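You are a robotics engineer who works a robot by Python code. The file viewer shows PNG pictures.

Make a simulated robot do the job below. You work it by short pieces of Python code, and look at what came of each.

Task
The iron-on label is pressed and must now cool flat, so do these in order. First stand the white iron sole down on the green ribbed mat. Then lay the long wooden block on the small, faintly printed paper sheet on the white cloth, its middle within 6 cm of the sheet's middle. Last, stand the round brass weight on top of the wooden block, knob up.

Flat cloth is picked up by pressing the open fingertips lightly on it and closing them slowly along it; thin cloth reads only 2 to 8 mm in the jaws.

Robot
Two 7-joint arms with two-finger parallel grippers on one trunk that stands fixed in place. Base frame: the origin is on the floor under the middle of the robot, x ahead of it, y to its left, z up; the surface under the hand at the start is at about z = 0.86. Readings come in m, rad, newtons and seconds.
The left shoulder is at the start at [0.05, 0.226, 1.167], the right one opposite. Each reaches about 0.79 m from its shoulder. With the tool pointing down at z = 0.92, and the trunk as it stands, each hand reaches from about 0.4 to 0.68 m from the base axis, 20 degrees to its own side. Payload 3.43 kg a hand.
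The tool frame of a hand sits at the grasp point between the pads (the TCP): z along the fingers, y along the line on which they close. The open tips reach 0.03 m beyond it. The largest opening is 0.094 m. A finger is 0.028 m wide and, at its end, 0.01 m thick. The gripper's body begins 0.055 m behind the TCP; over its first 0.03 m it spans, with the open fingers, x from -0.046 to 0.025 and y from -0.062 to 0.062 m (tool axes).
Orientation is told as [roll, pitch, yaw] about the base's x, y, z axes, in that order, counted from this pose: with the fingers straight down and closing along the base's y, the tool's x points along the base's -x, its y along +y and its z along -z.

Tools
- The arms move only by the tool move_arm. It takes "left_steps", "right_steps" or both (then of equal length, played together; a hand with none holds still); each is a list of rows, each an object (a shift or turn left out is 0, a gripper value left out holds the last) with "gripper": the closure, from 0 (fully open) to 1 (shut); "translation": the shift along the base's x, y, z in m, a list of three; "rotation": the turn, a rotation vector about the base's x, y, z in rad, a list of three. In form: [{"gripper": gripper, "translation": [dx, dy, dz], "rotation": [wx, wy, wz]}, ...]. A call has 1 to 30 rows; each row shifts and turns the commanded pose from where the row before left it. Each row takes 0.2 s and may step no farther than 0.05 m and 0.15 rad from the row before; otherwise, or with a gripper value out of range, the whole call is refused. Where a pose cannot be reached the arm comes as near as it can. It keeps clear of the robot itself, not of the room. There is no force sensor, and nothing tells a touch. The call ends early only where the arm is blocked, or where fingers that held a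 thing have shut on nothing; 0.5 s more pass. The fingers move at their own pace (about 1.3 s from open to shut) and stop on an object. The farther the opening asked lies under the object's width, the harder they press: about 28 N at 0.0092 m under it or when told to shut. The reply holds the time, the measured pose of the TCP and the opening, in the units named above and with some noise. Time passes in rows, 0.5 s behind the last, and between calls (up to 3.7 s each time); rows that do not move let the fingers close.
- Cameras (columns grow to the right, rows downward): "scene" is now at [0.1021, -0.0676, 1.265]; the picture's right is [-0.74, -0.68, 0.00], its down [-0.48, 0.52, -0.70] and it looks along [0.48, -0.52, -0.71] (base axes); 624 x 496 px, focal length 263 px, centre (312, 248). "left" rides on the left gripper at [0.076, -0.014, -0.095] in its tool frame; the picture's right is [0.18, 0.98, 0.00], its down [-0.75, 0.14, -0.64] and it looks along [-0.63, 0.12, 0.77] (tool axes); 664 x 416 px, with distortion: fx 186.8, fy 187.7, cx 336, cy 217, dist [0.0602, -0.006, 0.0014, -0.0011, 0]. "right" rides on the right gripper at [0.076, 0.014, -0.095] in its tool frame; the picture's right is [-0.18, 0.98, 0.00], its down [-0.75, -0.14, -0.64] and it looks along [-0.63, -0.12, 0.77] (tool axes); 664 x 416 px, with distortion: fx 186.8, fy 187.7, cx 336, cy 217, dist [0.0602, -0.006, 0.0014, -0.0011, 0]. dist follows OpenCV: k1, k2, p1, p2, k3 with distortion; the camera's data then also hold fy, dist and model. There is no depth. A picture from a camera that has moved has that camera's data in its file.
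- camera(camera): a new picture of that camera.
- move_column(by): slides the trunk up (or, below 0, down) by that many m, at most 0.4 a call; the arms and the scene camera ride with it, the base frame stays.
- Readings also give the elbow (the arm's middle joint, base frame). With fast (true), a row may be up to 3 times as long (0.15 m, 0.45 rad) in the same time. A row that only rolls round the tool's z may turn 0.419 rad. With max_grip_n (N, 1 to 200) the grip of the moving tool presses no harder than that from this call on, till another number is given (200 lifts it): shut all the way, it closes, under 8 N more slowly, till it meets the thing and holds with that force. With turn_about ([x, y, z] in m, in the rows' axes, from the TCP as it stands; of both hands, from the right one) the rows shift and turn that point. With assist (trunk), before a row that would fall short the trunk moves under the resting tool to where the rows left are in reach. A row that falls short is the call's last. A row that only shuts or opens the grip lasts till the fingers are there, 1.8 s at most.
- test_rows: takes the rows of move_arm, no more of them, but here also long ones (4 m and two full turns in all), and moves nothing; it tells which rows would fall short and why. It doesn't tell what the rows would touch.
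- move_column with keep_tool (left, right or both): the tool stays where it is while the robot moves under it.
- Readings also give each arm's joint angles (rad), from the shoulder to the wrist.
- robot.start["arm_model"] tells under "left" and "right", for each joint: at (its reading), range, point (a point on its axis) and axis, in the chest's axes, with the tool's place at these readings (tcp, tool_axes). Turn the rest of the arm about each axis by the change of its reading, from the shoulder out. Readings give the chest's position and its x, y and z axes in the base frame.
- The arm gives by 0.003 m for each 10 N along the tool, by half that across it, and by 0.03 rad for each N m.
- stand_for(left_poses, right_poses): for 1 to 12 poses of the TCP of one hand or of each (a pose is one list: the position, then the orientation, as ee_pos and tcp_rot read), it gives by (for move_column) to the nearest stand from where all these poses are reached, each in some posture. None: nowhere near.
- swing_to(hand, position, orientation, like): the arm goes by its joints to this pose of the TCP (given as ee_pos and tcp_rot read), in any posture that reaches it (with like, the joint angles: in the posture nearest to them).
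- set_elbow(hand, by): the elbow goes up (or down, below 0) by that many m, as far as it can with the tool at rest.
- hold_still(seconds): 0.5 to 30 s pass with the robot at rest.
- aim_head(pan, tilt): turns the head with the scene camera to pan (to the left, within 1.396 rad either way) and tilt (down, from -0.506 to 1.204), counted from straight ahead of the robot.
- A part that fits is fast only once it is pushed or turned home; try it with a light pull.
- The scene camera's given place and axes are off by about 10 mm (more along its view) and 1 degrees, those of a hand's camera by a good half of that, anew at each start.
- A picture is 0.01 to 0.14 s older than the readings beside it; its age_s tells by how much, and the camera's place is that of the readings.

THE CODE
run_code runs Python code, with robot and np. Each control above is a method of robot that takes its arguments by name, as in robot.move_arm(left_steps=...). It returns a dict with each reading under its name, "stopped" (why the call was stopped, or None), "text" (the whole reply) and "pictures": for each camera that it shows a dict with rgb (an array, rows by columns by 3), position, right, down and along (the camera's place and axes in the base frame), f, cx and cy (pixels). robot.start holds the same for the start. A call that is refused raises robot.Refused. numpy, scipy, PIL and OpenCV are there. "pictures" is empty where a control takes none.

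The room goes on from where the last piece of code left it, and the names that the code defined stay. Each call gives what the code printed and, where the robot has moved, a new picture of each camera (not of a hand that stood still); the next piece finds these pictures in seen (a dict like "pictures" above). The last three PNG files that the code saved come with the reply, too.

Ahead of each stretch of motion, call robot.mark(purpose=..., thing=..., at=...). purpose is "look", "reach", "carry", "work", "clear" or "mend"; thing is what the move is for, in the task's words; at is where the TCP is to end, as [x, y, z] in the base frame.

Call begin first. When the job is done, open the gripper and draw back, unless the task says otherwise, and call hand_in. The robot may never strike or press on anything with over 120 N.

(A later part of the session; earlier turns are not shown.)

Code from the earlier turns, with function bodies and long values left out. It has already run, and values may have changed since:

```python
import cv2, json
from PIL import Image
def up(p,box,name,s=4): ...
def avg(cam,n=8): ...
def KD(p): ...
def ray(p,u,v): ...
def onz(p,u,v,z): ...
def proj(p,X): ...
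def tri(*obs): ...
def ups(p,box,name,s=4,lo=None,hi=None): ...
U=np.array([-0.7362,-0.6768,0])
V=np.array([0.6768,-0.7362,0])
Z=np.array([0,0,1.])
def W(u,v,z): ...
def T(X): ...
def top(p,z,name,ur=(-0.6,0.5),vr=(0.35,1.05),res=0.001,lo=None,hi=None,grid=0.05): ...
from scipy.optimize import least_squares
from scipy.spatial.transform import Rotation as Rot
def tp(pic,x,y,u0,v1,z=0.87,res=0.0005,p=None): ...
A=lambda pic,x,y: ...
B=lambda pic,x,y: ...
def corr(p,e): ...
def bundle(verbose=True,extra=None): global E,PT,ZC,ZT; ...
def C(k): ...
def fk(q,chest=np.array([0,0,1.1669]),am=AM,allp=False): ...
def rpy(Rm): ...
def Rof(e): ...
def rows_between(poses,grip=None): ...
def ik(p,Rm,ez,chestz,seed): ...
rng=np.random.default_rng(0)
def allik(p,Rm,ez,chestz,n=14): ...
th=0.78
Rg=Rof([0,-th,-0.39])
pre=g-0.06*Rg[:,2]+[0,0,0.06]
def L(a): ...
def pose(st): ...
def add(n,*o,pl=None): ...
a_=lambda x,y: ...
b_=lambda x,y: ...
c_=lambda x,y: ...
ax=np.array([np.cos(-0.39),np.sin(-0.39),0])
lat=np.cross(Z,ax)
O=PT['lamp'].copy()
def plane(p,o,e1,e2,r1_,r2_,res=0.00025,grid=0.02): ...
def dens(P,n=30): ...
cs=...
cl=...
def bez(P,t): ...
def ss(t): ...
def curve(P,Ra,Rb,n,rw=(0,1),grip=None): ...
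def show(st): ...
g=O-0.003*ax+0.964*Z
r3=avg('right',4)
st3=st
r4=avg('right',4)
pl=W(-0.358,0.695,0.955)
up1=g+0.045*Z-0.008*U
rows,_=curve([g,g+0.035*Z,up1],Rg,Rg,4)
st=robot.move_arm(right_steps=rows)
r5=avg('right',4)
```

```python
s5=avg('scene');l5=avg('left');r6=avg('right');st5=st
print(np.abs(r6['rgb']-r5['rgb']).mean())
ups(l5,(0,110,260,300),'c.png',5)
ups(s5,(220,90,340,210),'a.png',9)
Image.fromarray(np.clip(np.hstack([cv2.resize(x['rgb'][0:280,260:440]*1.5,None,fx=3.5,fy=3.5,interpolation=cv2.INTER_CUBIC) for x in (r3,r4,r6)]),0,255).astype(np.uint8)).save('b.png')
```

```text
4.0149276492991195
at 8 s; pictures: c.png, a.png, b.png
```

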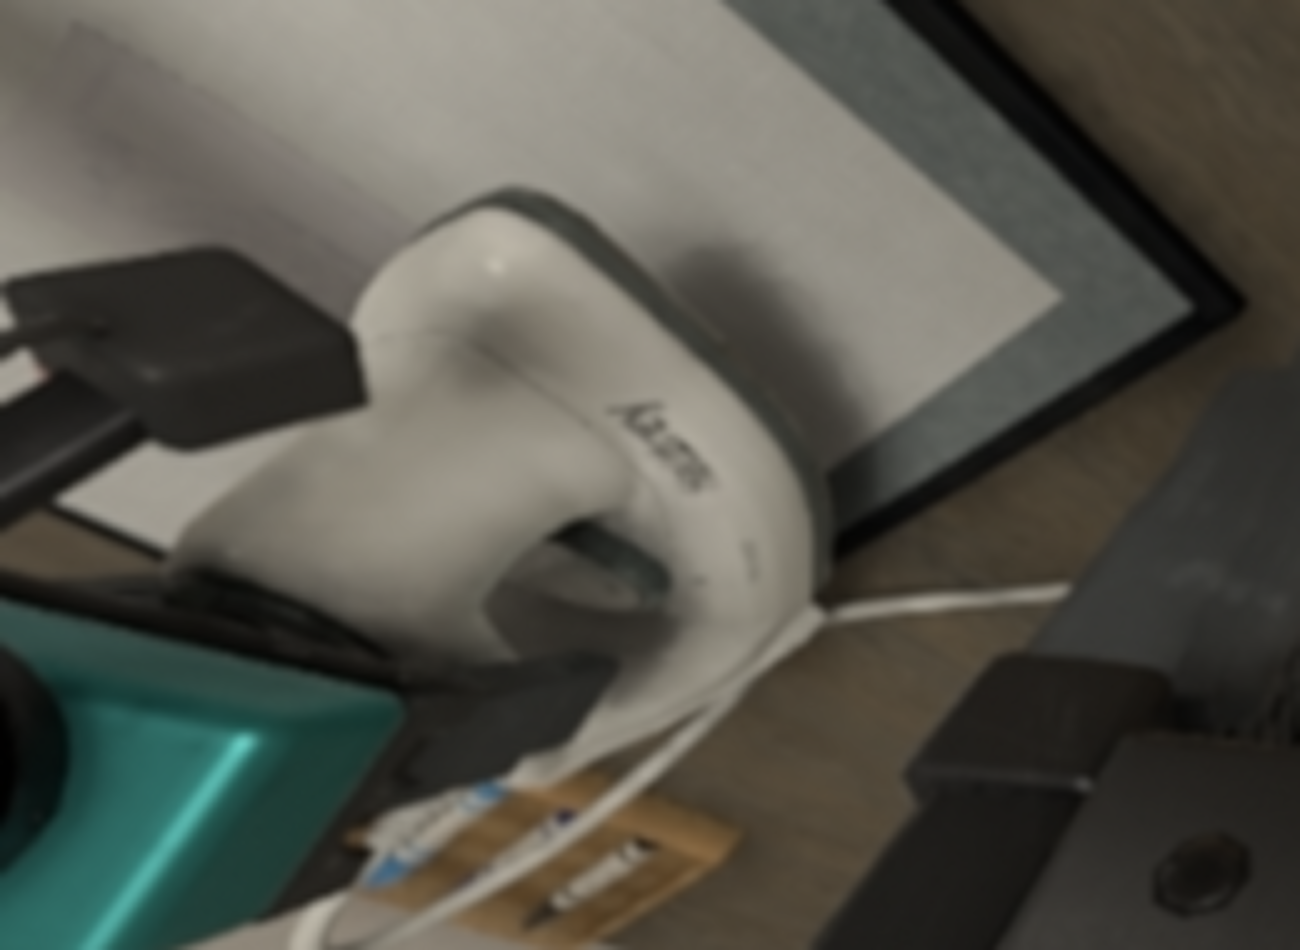

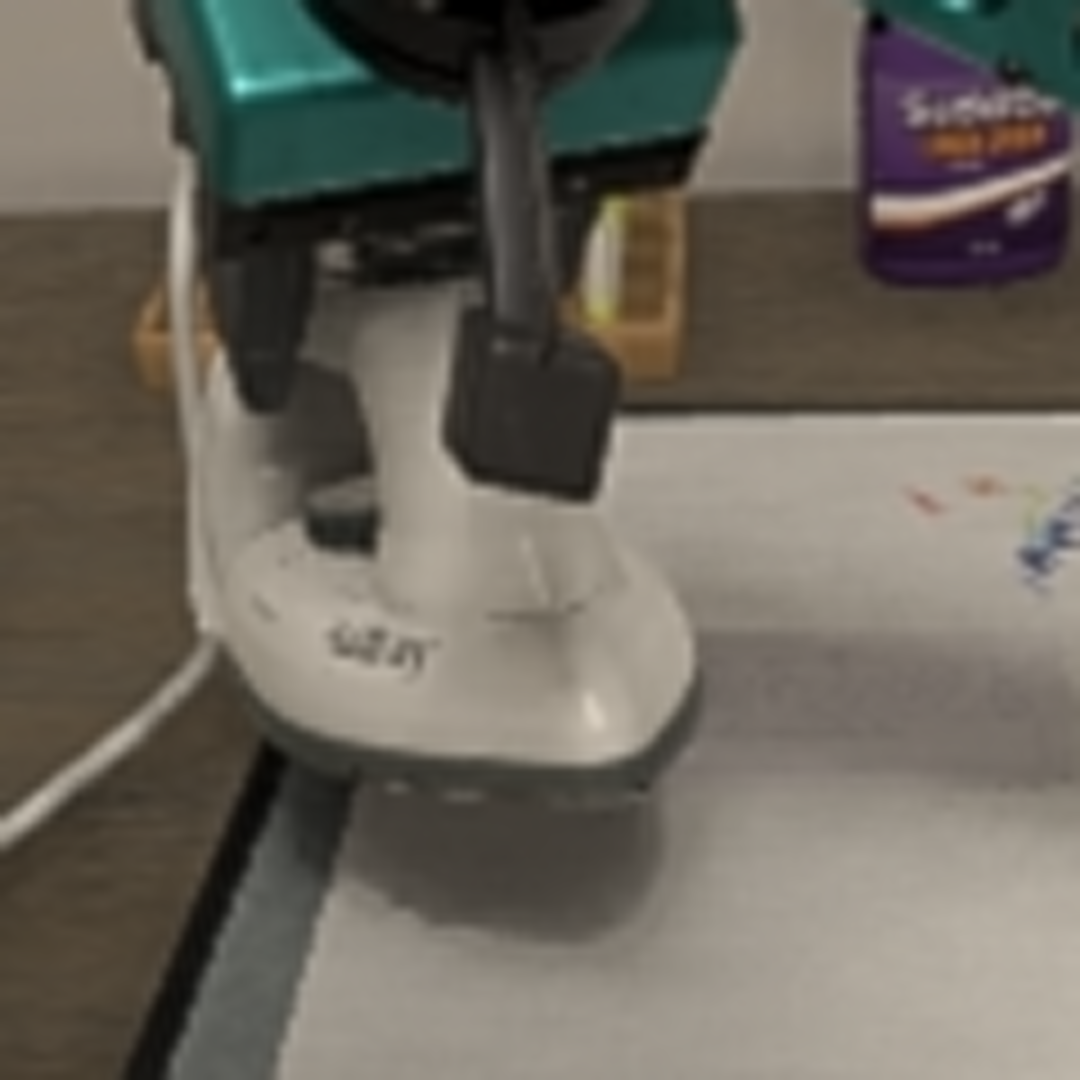

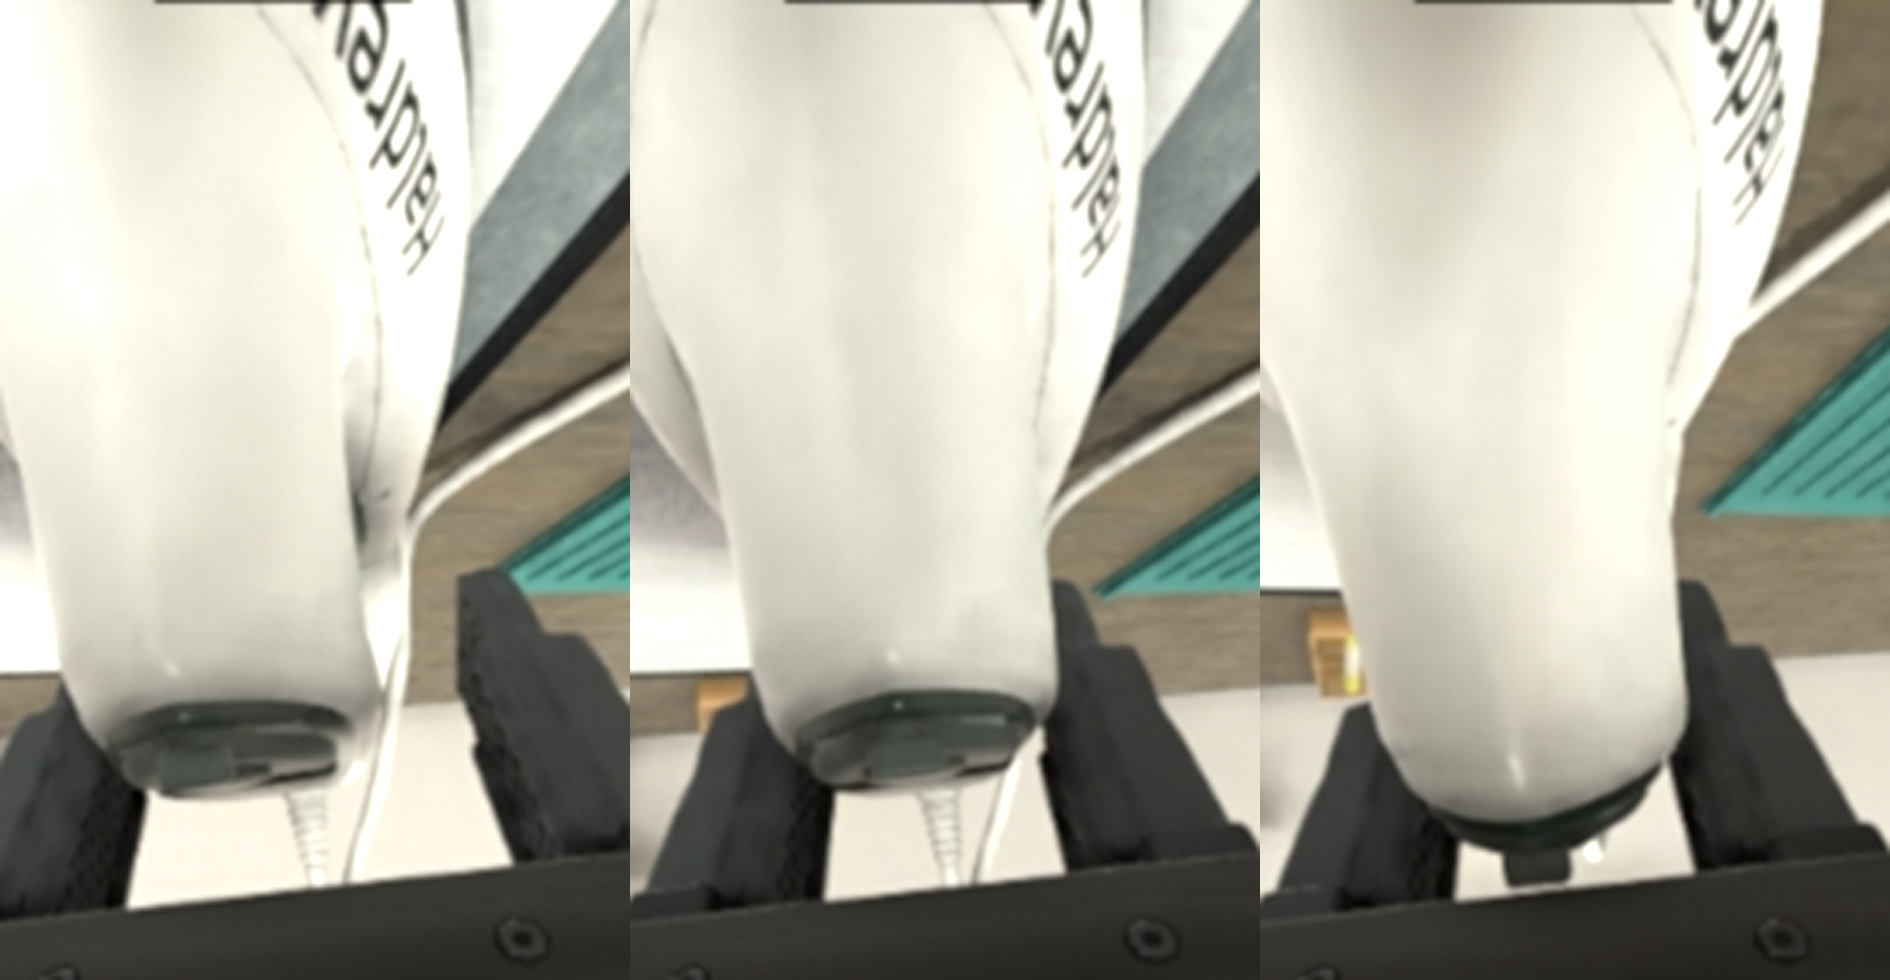

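```python
cc=lambda p,c:corr(p,E[c])
S5,L5,R6,R3=cc(s5,'scene'),cc(l5,'left'),cc(r6,'right'),cc(r3,'right')
print('check r3',(proj(R3,PT['hfront'])-[260,0])*3.5,(proj(R3,PT['arrow'])-[260,0])*3.5,'seen (185,703) (382,495)')
d_h=proj(R3,PT['hfront'])-[260+185/3.5,703/3.5]; d_a=proj(R3,PT['arrow'])-[260+382/3.5,495/3.5]
tipP=tri((C('s2'),*a_(1052,696)[1:]),(C('l2'),*c_(672,115)[1:]))[0]
ob=[(PT['hfront'],R6,np.array([260+265/3.5,822/3.5])+d_h),(PT['hfront'],L5,c_(200,570)[1:]),
(PT['logo'],S5,(220+382/9,90+648/9)),(PT['logo'],L5,c_(665,446)[1:]),
(PT['arrow'],L5,c_(700,582)[1:]),(PT['arrow'],R6,np.array([260+412/3.5,424/3.5])+d_a),(PT['arrow'],S5,(220+285/9,90+558/9)),
(tipP,S5,(220+638/9,90+795/9)),(tipP,L5,c_(510,186)[1:])]
Bm=np.stack([ax,lat,Z],1);g0=np.array(st3['right_ee_pos'])
def mv(x,X): return Rot.from_rotvec(Bm@x[3:]).apply(X-g0)+g0+Bm@x[:3]
o=least_squares(lambda x:np.concatenate([proj(p,mv(x,X))-uv for X,p,uv in ob]),np.r_[0,0,0.045,0,0,0])
print(o.x,np.degrees(o.x[3:]),o.fun.round(1));xi=o.x
print('tcp moved',Bm.T@(np.array(st5['right_ee_pos'])-g0))
for s_,l_ in [(-0.115,0),(0,0.047),(0,-0.047),(0.06,0.042),(0.06,-0.042),(0.085,0)]:
    print(s_,l_,Bm.T@(mv(xi,O+s_*ax+l_*lat+0.877*Z)-st5['right_ee_pos']))
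```

```text
check r3 [173.7108 755.0251] [378.9762 497.0576] seen (185,703) (382,495)
[ 0.0031  0.0125  0.0415 -0.0013  0.2107  0.0046] [-0.075  12.0722  0.266 ] [ 1.5 -1.6 -3.4 -1.1 -0.1  0.6 -0.4 -0.3 -0.6 -0.5  0.6  0.3  0.5  0.5
 -0.7 -1.1 -0.3  0.7]
tcp moved [0.0041 0.0072 0.0454]
-0.115 0 [-0.1287  0.0042 -0.0636]
0 0.047 [-0.0164  0.0517 -0.0877]
0 -0.047 [-0.016  -0.0423 -0.0876]
0.06 0.042 [ 0.0422  0.047  -0.1003]
0.06 -0.042 [ 0.0426 -0.037  -0.1002]
0.085 0 [ 0.0669  0.0051 -0.1055]
at 8 s; pictures: none, as the robot has not moved
```

```python
pl=W(-0.355,0.705,0.958);Rp=Rof([0,-0.99,-0.80]);hov=pl+0.028*Z
rows,poses=curve([up1,up1-0.06*U+0.02*Z,hov+0.04*U+0.045*Z,hov],Rg,Rp,13,rw=(0.05,0.95))
t_=robot.test_rows(right_steps=rows+[{'translation':[0,0,-0.03]}])['text'];print(t_)
assert 'every row' in t_
robot.mark(purpose='carry',thing='white iron',at=L(pl))
st=robot.move_arm(right_steps=rows);show(st);print(hov)
s7=avg('scene');r7=avg('right');st7=st
ups(s7,(80,70,280,260),'a.png',6);ups(r7,(100,0,560,280),'b.png',3)
```

```text
every row is in reach
{'stopped': None, 't': 12.0, 'right_ee_pos': [0.7385, -0.2797, 0.9854], 'right_tcp_rot': [0.003, -0.991, -0.804], 'right_grip_width': 0.0457, 'right_joint angles': [1.559, 0.206, -1.553, 0.632, -2.552, 1.286, -1.761], 'right_elbow': [0.3514, -0.2692, 1.0914], 'chest position': [0.0007, 0.0006, 1.0938]}
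[ 0.7385 -0.2788  0.986 ]
at 12 s; pictures: scene, right, a.png, b.png
```

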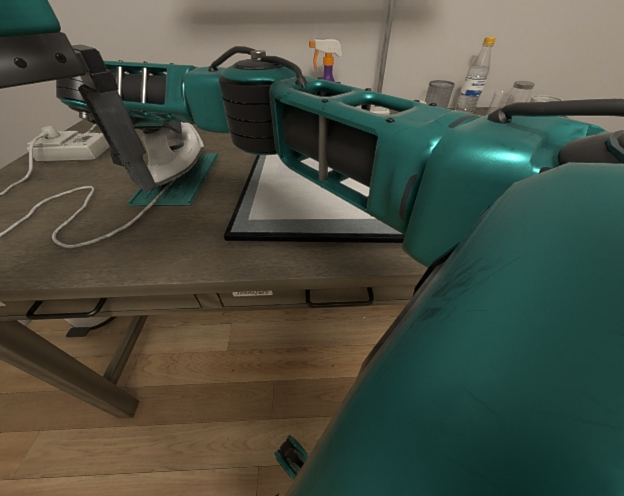

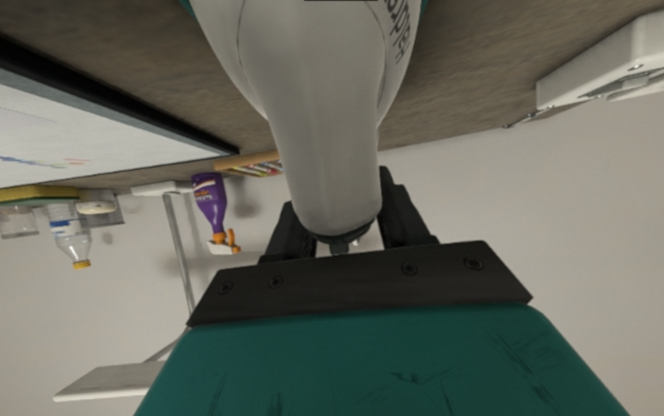

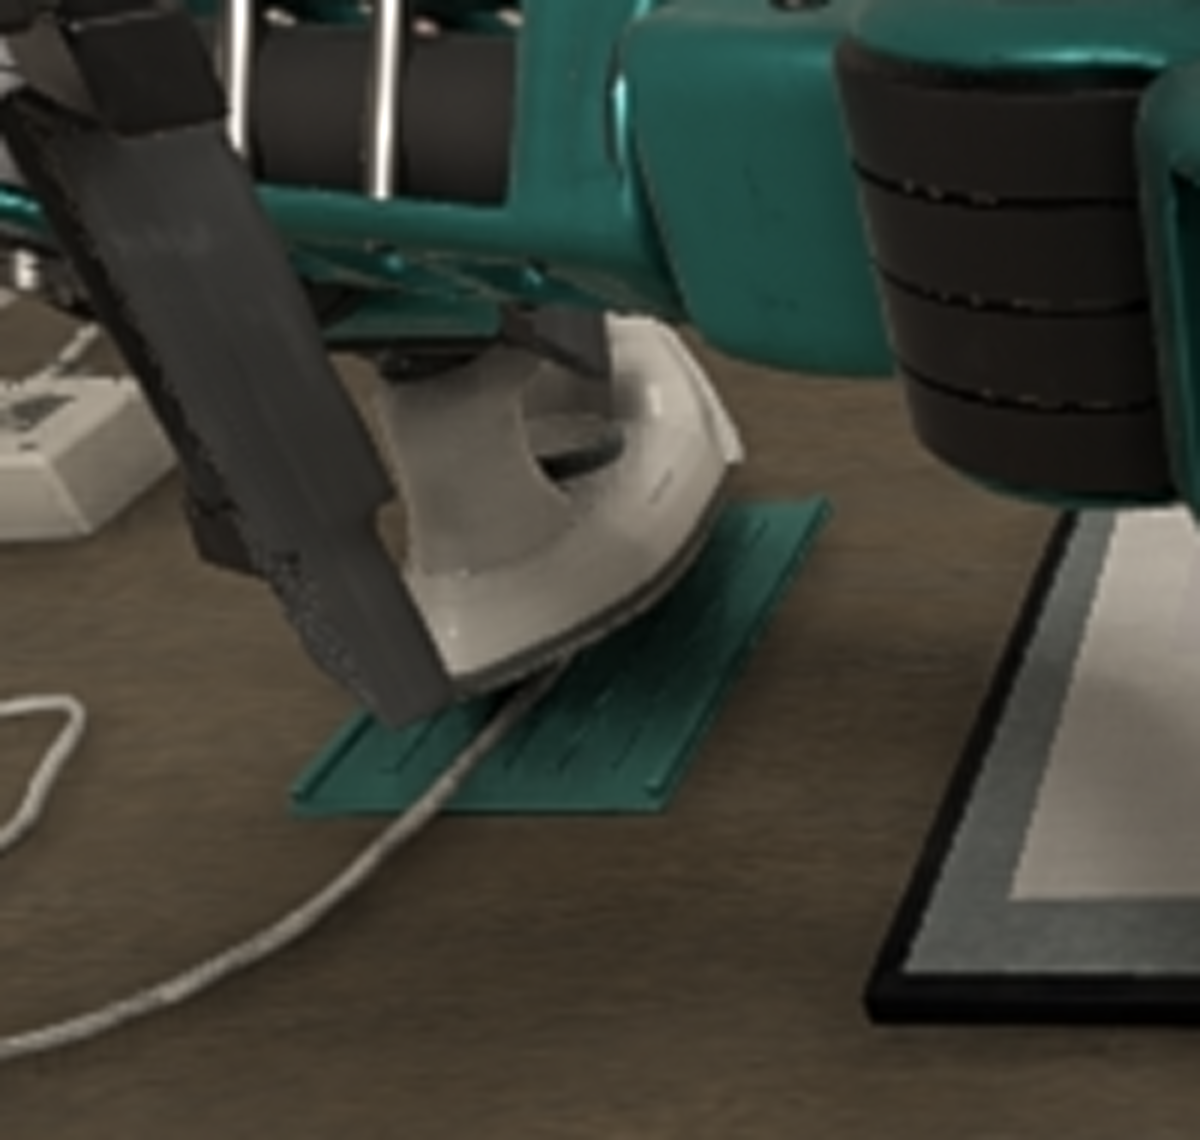

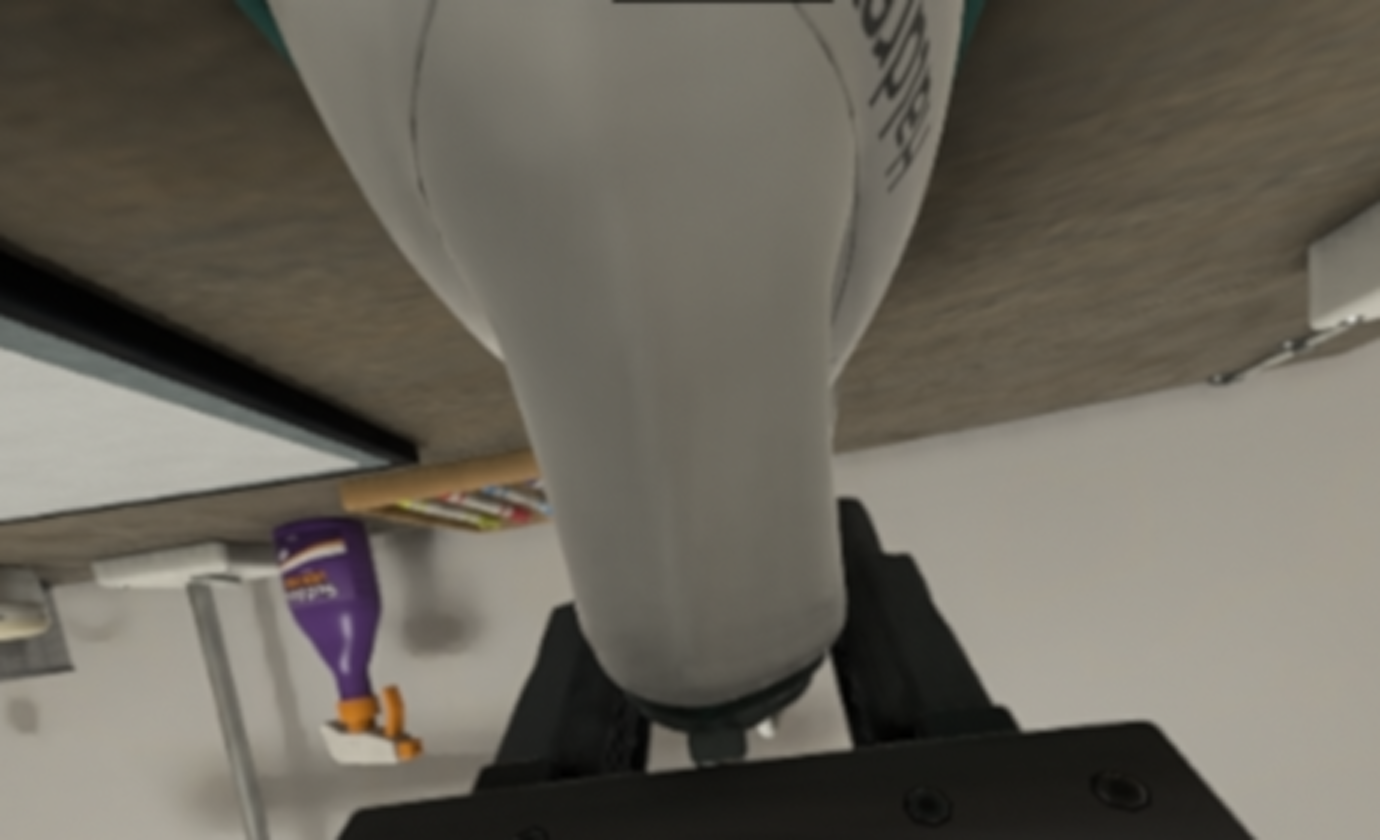

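```python
l7=avg('left');S7,L7,R7=cc(s7,'scene'),cc(l7,'left'),cc(r7,'right')
kw=dict(ur=(-0.8,-0.1),vr=(0.33,0.9),res=0.001,lo=0,hi=200)
Image.fromarray(np.vstack([np.hstack([top(C('s2'),0.868,None,**kw),top(S5,0.868,None,**kw)]),np.hstack([top(S7,0.868,None,**kw),top(L7,0.868,None,**kw)])])).save('a.png')
ups(l7,(0,0,664,416),'b.png',2)
```

```text
at 12 s; pictures: a.png, b.png
```

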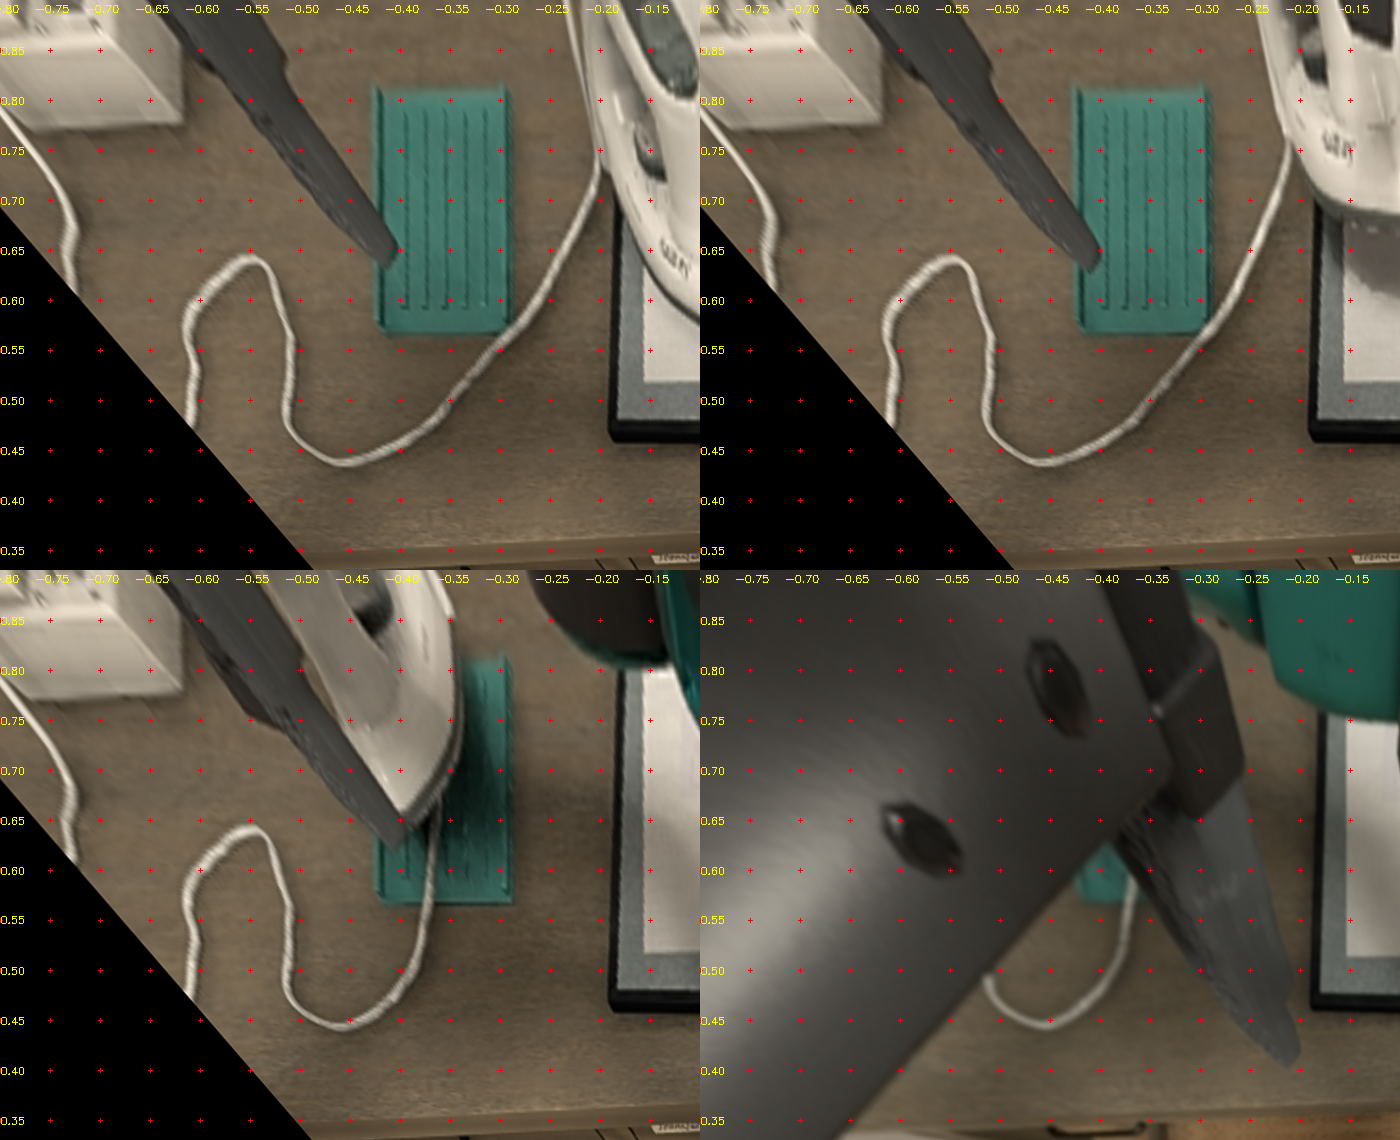

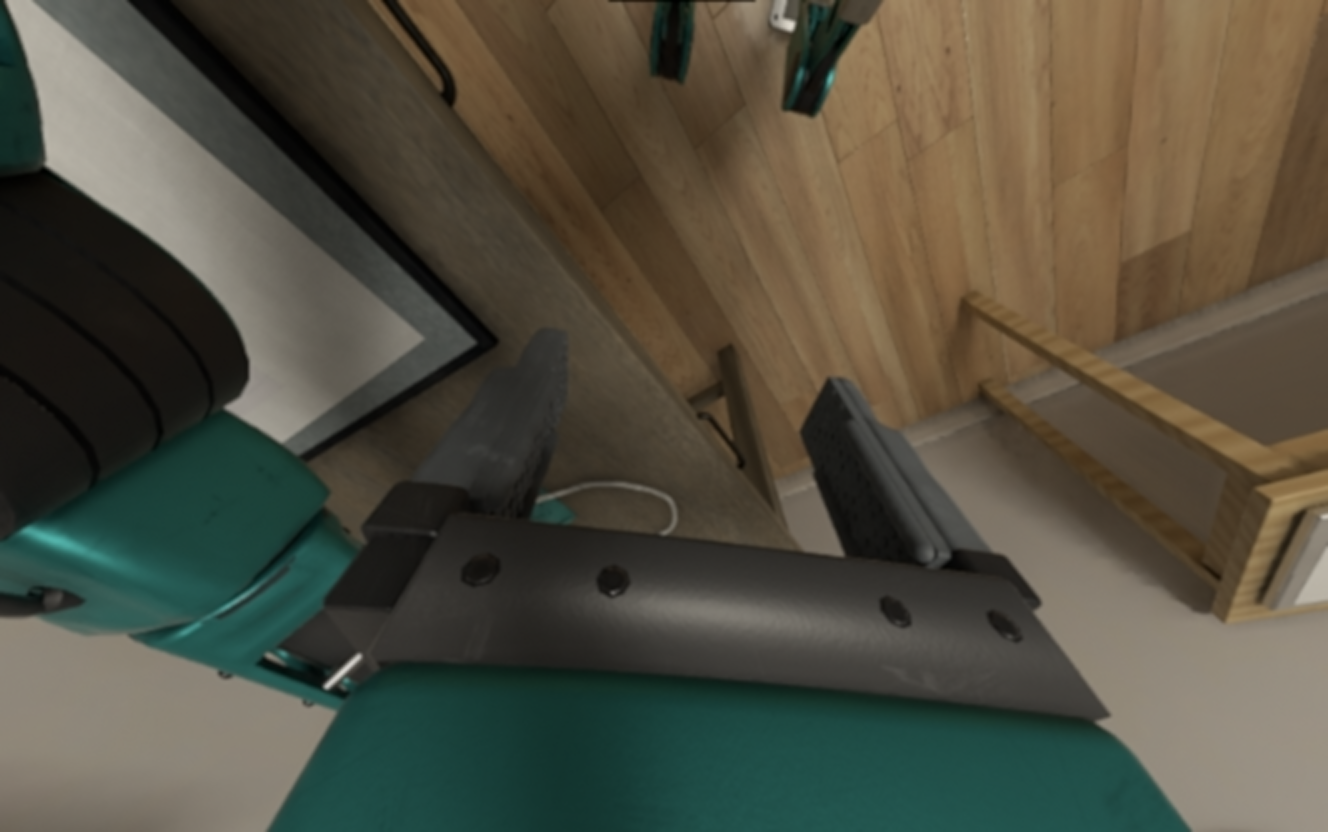

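```python
import time
from scipy.spatial import ConvexHull
fp=[(-0.115,0.003),(-0.08,0.025),(-0.06,0.037),(-0.04,0.044),(0,0.047),(0.075,0.044)]
hv=[(a,b*k,h) for a,b in fp for k in(1,-1) for h in (0,0.02)]+[(a,0.02*k,0.092) for a in(-0.075,0.085) for k in (1,-1)]
HP=np.unique(ConvexHull(hv).equations.round(4),axis=0)
FP=np.unique(ConvexHull([(a,b*k) for a,b in fp for k in (1,-1)]).equations.round(4),axis=0)
# state of iron: (u,v of lamp origin, sole z, heading angle from V to the left)
def frame(q):
    c,s_=np.cos(q[:,3]),np.sin(q[:,3]);z=0*c
    return q[:,:3],np.stack([np.stack([-s_,c,z],1),np.stack([-c,-s_,z],1),np.stack([z,z,z+1],1)],1)
c0=np.array([(-0.16,0.7385,1.0167),(-0.1679,0.7405,1.0057),(-0.1774,0.7365,0.9827),(-0.183,0.7272,0.9593),(-0.1855,0.7155,0.9359),(-0.1874,0.709,0.9108),(-0.1913,0.7046,0.8891),(-0.2005,0.7011,0.8764),(-0.2185,0.6786,0.869)]+[(a,b,0.868) for a,b in [(-0.235,0.645),(-0.27,0.58),(-0.31,0.545),(-0.36,0.48),(-0.41,0.45),(-0.455,0.437),(-0.49,0.452),(-0.514,0.485),(-0.509,0.555),(-0.525,0.61),(-0.535,0.635),(-0.552,0.641),(-0.59,0.615),(-0.612,0.575),(-0.606,0.53),(-0.61,0.47)]])
def resample(c,ds):
    d=np.r_[0,np.cumsum(np.linalg.norm(np.diff(c,axis=0),axis=1))];t=np.arange(0,d[-1],ds)
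    return np.stack([np.interp(t,d,c[:,i]) for i in range(3)],1)
DS=0.025;X0=resample(c0,DS);print(X0.shape,len(HP))
def sim(X,traj,Ttot,mu,kb,dt=0.002):
    X=X.copy();Vv=np.zeros_like(X);n=int(Ttot/dt)
    for k in range(n):
        o,Rm=frame(traj((k+1)*dt));Xp=X.copy()
        Vv[...,2]-=9.81*dt
        lap=X[:,:-2]-2*X[:,1:-1]+X[:,2:];F=np.zeros_like(X);F[:,:-2]-=lap;F[:,2:]-=lap;F[:,1:-1]+=2*lap
        Vv+=F*kb[:,None,None]*dt;Vv*=1-6*dt;X+=Vv*dt
        pin=o+np.array([0.105,0,0.138])@Rm
        for it in range(3):
            for a in (0,1):
                X[:,0]=pin
                d=X[:,a+1::2]-X[:,a:-1:2];ln=np.sqrt((d*d).sum(2,keepdims=True));c=d*(0.5*(1-DS/ln))
                X[:,a:-1:2]+=c;X[:,a+1::2]-=c
        X[:,0]=pin
        loc=(X[:,1:22]-o[:,None])@Rm.transpose(0,2,1);dd=loc@HP[:,:3].T+HP[:,3]-0.004
        j=dd.argmax(2);pen=np.minimum(dd.max(2),0);X[:,1:22]-=(HP[j,:3]*pen[...,None])@Rm
        pen=np.maximum(0.868-X[...,2],0);X[...,2]+=pen
        t=X[...,:2]-Xp[...,:2];tn=np.sqrt((t*t).sum(2))+1e-12
        X[...,:2]-=t*np.minimum(1,mu[:,None]*pen/tn)[...,None]
        Vv=(X-Xp)/dt
    return X
def ironq(p,yaw,dz=0.089):
    t=T(p);return [t[0],t[1],t[2]-dz,yaw+0.827]
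Q=np.array([ironq(g,-0.39,0.087)]*3+[ironq(up1,-0.39,0.1)]*2+[ironq(p,rpy(Rm)[2],0.1-0.011*i/13) for i,(p,Rm) in enumerate(poses)][1:])
Q[:,0]-=0.004
tt=np.r_[0,0.2,0.5,1.3,1.8,1.8+0.2*np.arange(1,14)]
par=np.array([(m,k) for m in (0.3,0.6,1.0) for k in (300,1500,6000,20000)]);nb=len(par)
t0=time.time()
X1=sim(np.repeat(X0[None],nb,0),lambda t:np.repeat([[np.interp(t,tt,Q[:,i]) for i in range(4)]],nb,0),5.2,par[:,0],par[:,1]);print(time.time()-t0)
def draw(Xs,q,bg):
    im=bg.copy();f=lambda P:np.int32(np.stack([(P[:,0]+0.8)/0.001,(0.9-P[:,1])/0.001],1))
    for i,X in enumerate(Xs): cv2.polylines(im,[f(X)],False,[(255,0,0),(0,255,0),(0,0,255),(255,255,0)][i%4],1)
    o,Rm=frame(np.array([q]));P=np.array([(a,b,0) for a,b in fp]+[(a,-b,0) for a,b in fp[::-1]])@Rm[0]+o[0]
    cv2.polylines(im,[f(P)],True,(255,0,255),1);return im
bg=top(S7,0.868,None,**kw)
Image.fromarray(cv2.resize(draw(X1,Q[-1],bg),None,fx=2,fy=2)).save('a.png')
```

```text
(40, 3) 29
0.7128324508666992
at 12 s; pictures: a.png
```

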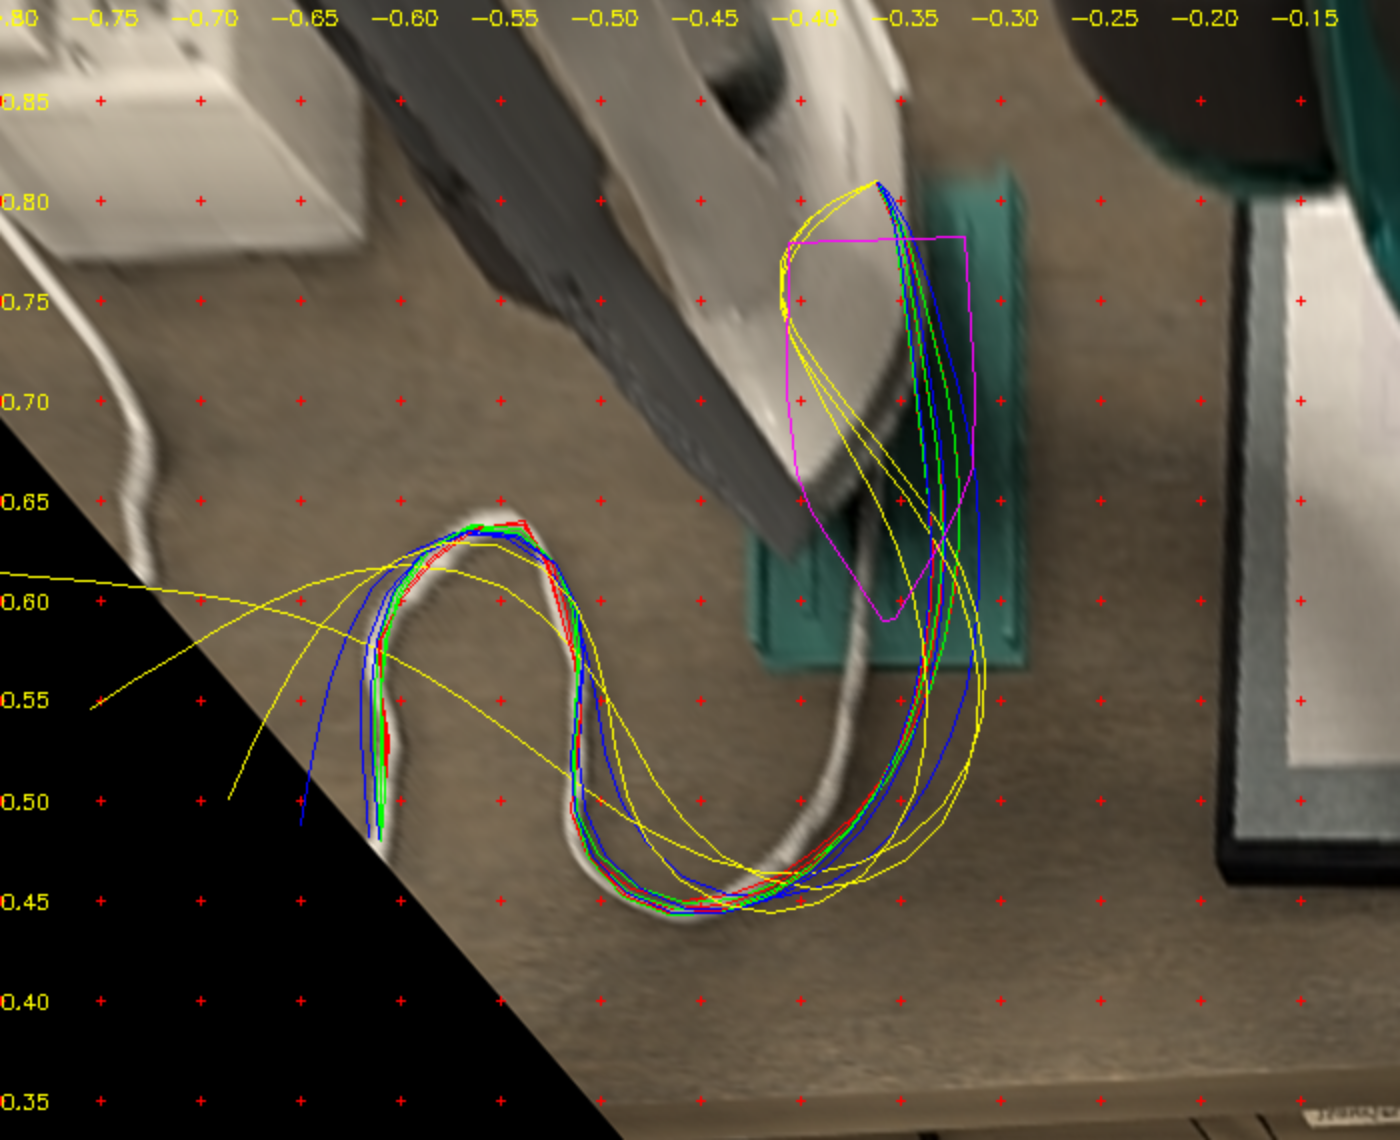

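```python
qh=Q[-1].copy();qf=qh.copy();qf[2]=0.870;qe=qh.copy();qe[2]=0.884
c1=np.array([(-0.362,0.81,1.035),(-0.362,0.805,0.98),(-0.362,0.795,0.93),(-0.362,0.78,0.892),(-0.363,0.73,0.872)]+[(a,b,0.868) for a,b in [(-0.364,0.67),(-0.371,0.58),(-0.378,0.525),(-0.39,0.49),(-0.42,0.458),(-0.46,0.443),(-0.49,0.452),(-0.514,0.485),(-0.509,0.555),(-0.525,0.61),(-0.535,0.635),(-0.552,0.641),(-0.59,0.615),(-0.612,0.575),(-0.606,0.53),(-0.61,0.47)]])
XC=resample(c1,DS)
from math import comb
def bezb(CP,t):
    n=CP.shape[1]-1;w=np.array([comb(n,i)*t**i*(1-t)**(n-i) for i in range(n+1)]);return np.einsum('i,bij->bj',w,CP)
def wrist(q):
    yaw=q[...,3]-0.827
    return q[...,0:1]*U+0.004*U+q[...,1:2]*V+(q[...,2:3]+0.089+0.104)*Z-0.159*np.stack([np.cos(yaw),np.sin(yaw),0*yaw],-1)
ens=np.array([(0.4,600),(1.0,1500),(0.7,3500),(1.8,600)])
def mk(Pm): return np.concatenate([np.repeat(qh[None,None],len(Pm),0),qh+Pm.reshape(-1,3,4),np.repeat(qe[None,None],len(Pm),0)],1)
def clear(X):
    o,Rm=frame(qf[None]);Xd=np.concatenate([X[:,:-1]*(1-a)+X[:,1:]*a for a in(0,.33,.67)],1)
    loc=(Xd-o[0])@Rm[0].T;d=(loc[...,:2]@FP[:,:2].T+FP[:,2]).max(2)
    return (d+np.maximum(Xd[...,2]-0.872,0)*0.7).min(1)
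def geo(CP):
    qs=np.stack([bezb(CP,t) for t in np.linspace(0,1,25)],1);w=wrist(qs)
    pen=np.maximum(np.linalg.norm(w-[0.05,-0.2256,1.093],axis=2)-0.592,0).max(1)+np.maximum(w[...,1]+0.14,0).max(1)+np.maximum(0.884-qs[...,2],0).max(1)
    ln=np.linalg.norm(np.diff(qs*[1,1,1,0.12],axis=1),axis=2).sum(1);return pen,ln
def ev(Pm,ens=ens,Tm=3.6):
    CP=mk(Pm);ne=len(ens);CPr=np.repeat(CP,ne,0)
    def tr(t):
        if t<Tm: x=t/Tm;return bezb(CPr,0.7*ss(x)+0.3*x)
        return np.repeat((qe+(qf-qe)*min(0.6,(t-Tm)/0.4))[None],len(CPr),0)
    X=sim(np.repeat(XC[None],len(CPr),0),tr,Tm+0.4,np.tile(ens[:,0],len(CP)),np.tile(ens[:,1],len(CP)),dt=0.003)
    cl=clear(X).reshape(-1,ne);pen,ln=geo(CP)
    return np.minimum(cl,0.025).mean(1)*0.5+0.5*np.minimum(cl.min(1),0.025)-3*pen-0.015*ln,cl,pen,ln,X
def cem(m,it=8,n=48):
    sd=np.tile([0.07,0.05,0.08,0.4],3);best=(-9,m)
    for k in range(it):
        Pm=m+sd*rng.normal(size=(n*30,12));Pm=Pm[np.argsort(geo(mk(Pm))[0],kind='stable')[:n]];Pm[0]=best[1]
        sc_,cl,pen,ln,_=ev(Pm);i=np.argsort(-sc_)[:8];m=Pm[i].mean(0);sd=0.6*sd+0.4*Pm[i].std(0)
        best=(sc_[i[0]],Pm[i[0]].copy())
    print(best[0],cl[i[0]],pen[i[0]],ln[i[0]]);print(best[1].reshape(3,4));return best[1]
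t0=time.time()
bl=cem(np.array([-0.05,0,0.25,0.5,-0.25,-0.1,0.1,1.8,-0.12,-0.02,-0.03,0.6]))
print(time.time()-t0)
```

```text
0.017376864516608657 [0.0274 0.0394 0.0281 0.0307] 0.0 0.5082090322260897
[[-0.0225  0.0065  0.4327  0.5179]
 [-0.0428 -0.0681  0.1088  1.3291]
 [-0.0838 -0.0263  0.042   0.3928]]
23.495134592056274
at 12 s; pictures: none, as the robot has not moved
```

```python
br=cem(np.array([0.2,-0.15,0.05,0,0.35,0.05,0.12,-0.3,0.15,0.08,-0.02,-0.2]))
ims=[]
for b in (bl,br):
    sc_,cl,pen,ln,X=ev(b[None]);im=draw(X,qf,top(C('s2'),0.868,None,**kw))
    qs=np.vstack([bezb(mk(b[None]),t) for t in np.linspace(0,1,11)]);print(qs.round(3));ims.append(im)
Image.fromarray(np.hstack(ims)).save('a.png')
```

```text
0.013275000091392637 [0.0238 0.0277 0.0273 0.0251] 0.0 0.732292193250901
[[ 0.2932 -0.2757  0.0616 -0.3171]
 [ 0.3752 -0.0125  0.2324 -1.1001]
 [ 0.2322  0.0731  0.1265  0.6723]]
[[-0.359  0.705  0.897  0.027]
 [-0.368  0.704  1.029  0.244]
 [-0.377  0.697  1.092  0.453]
 [-0.386  0.688  1.107  0.622]
 [-0.394  0.68   1.09   0.726]
 [-0.402  0.675  1.056  0.753]
 [-0.406  0.673  1.014  0.702]
 [-0.407  0.677  0.973  0.58 ]
 [-0.4    0.684  0.937  0.405]
 [-0.386  0.694  0.908  0.208]
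 [-0.359  0.705  0.884  0.027]]
[[-0.359  0.705  0.897  0.027]
 [-0.254  0.624  0.927 -0.117]
 [-0.175  0.592  0.961 -0.255]
 [-0.122  0.594  0.993 -0.344]
 [-0.092  0.617  1.018 -0.36 ]
 [-0.087  0.65   1.03  -0.297]
 [-0.104  0.684  1.029 -0.17 ]
 [-0.142  0.711  1.012 -0.011]
 [-0.199  0.726  0.981  0.125]
 [-0.272  0.725  0.937  0.168]
 [-0.359  0.705  0.884  0.027]]
at 12 s; pictures: a.png
```

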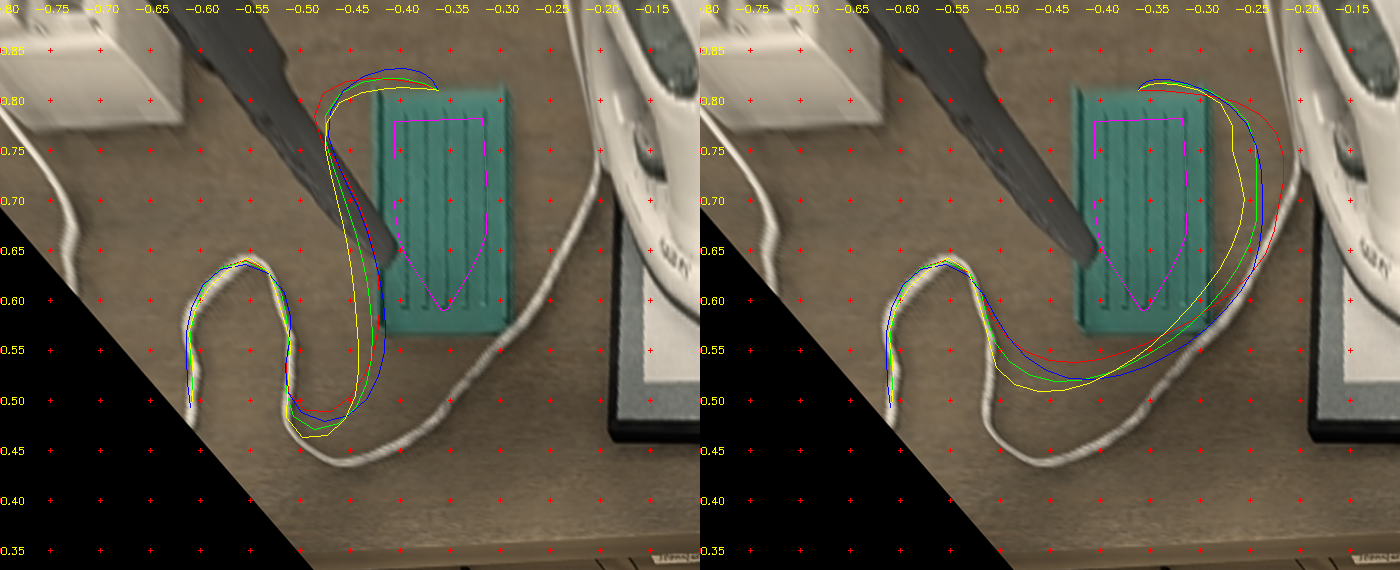

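```python
b2=np.array([[-0.025,0.0,0.40,0.55],[-0.075,-0.09,0.11,1.5],[-0.10,-0.04,0.03,0.6]]).ravel()
sc_,cl,pen,ln,X=ev(b2[None]);print(cl,pen,ln)
def tcp_of(q): return W(q[0]+0.004,q[1],q[2]+0.089),Rof([0,-0.99,q[3]-0.827])
CP=mk(b2[None])
ts=[0.7*(0.8*ss(x)+0.2*x) for x in np.linspace(0,1,17)]
poses=[tcp_of(bezb(CP,t)[0]) for t in ts];print(poses[0][0],hov,poses[-1][0])
rows=rows_between(poses)
print([round(float(np.linalg.norm(r_['translation'])),3) for r_ in rows],[round(float(np.linalg.norm(r_['rotation'])),3) for r_ in rows])
rest=[tcp_of(bezb(CP,t)[0]) for t in np.linspace(0.7,1,8)]
t_=robot.test_rows(right_steps=rows+rows_between(rest))['text'];print(t_)
assert 'every row' in t_ and cl.min()>0.02 and max(np.linalg.norm(r_['translation']) for r_ in rows)<0.05 and max(np.linalg.norm(r_['rotation']) for r_ in rows)<0.15
robot.mark(purpose='mend',thing='white iron (its cord lies under the sole)',at=L(poses[-1][0]))
st=robot.move_arm(right_steps=rows);show(st);cmd=poses[-1]
s8=avg('scene');r8=avg('right');l8=avg('left');S8,R8,L8=cc(s8,'scene'),cc(r8,'right'),cc(l8,'left')
ups(s8,(20,70,260,260),'a.png',5)
Image.fromarray(np.hstack([top(S8,0.868,None,**kw),top(R8,0.868,None,**kw)])).save('b.png')
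```

```text
[[0.0211 0.024  0.0307 0.026 ]] [0.] [0.5174]
[ 0.7385 -0.2788  0.986 ] [ 0.7385 -0.2788  0.986 ] [ 0.7576 -0.2066  1.0546]
[0.023, 0.037, 0.042, 0.04, 0.032, 0.021, 0.012, 0.011, 0.016, 0.02, 0.022, 0.021, 0.018, 0.015, 0.01, 0.006] [0.034, 0.061, 0.087, 0.108, 0.121, 0.124, 0.115, 0.094, 0.066, 0.034, 0.004, 0.021, 0.037, 0.043, 0.038, 0.024]
every row is in reach
{'stopped': None, 't': 15.7, 'right_ee_pos': [0.7579, -0.2077, 1.0549], 'right_tcp_rot': [0.004, -0.988, -0.118], 'right_grip_width': 0.0457, 'right_joint angles': [1.623, 0.379, -1.417, 0.911, -2.295, 0.965, -2.337], 'right_elbow': [0.3406, -0.3201, 1.1139], 'chest position': [0.0006, 0.0006, 1.0939]}
at 16 s; pictures: scene, right, a.png, b.png
```

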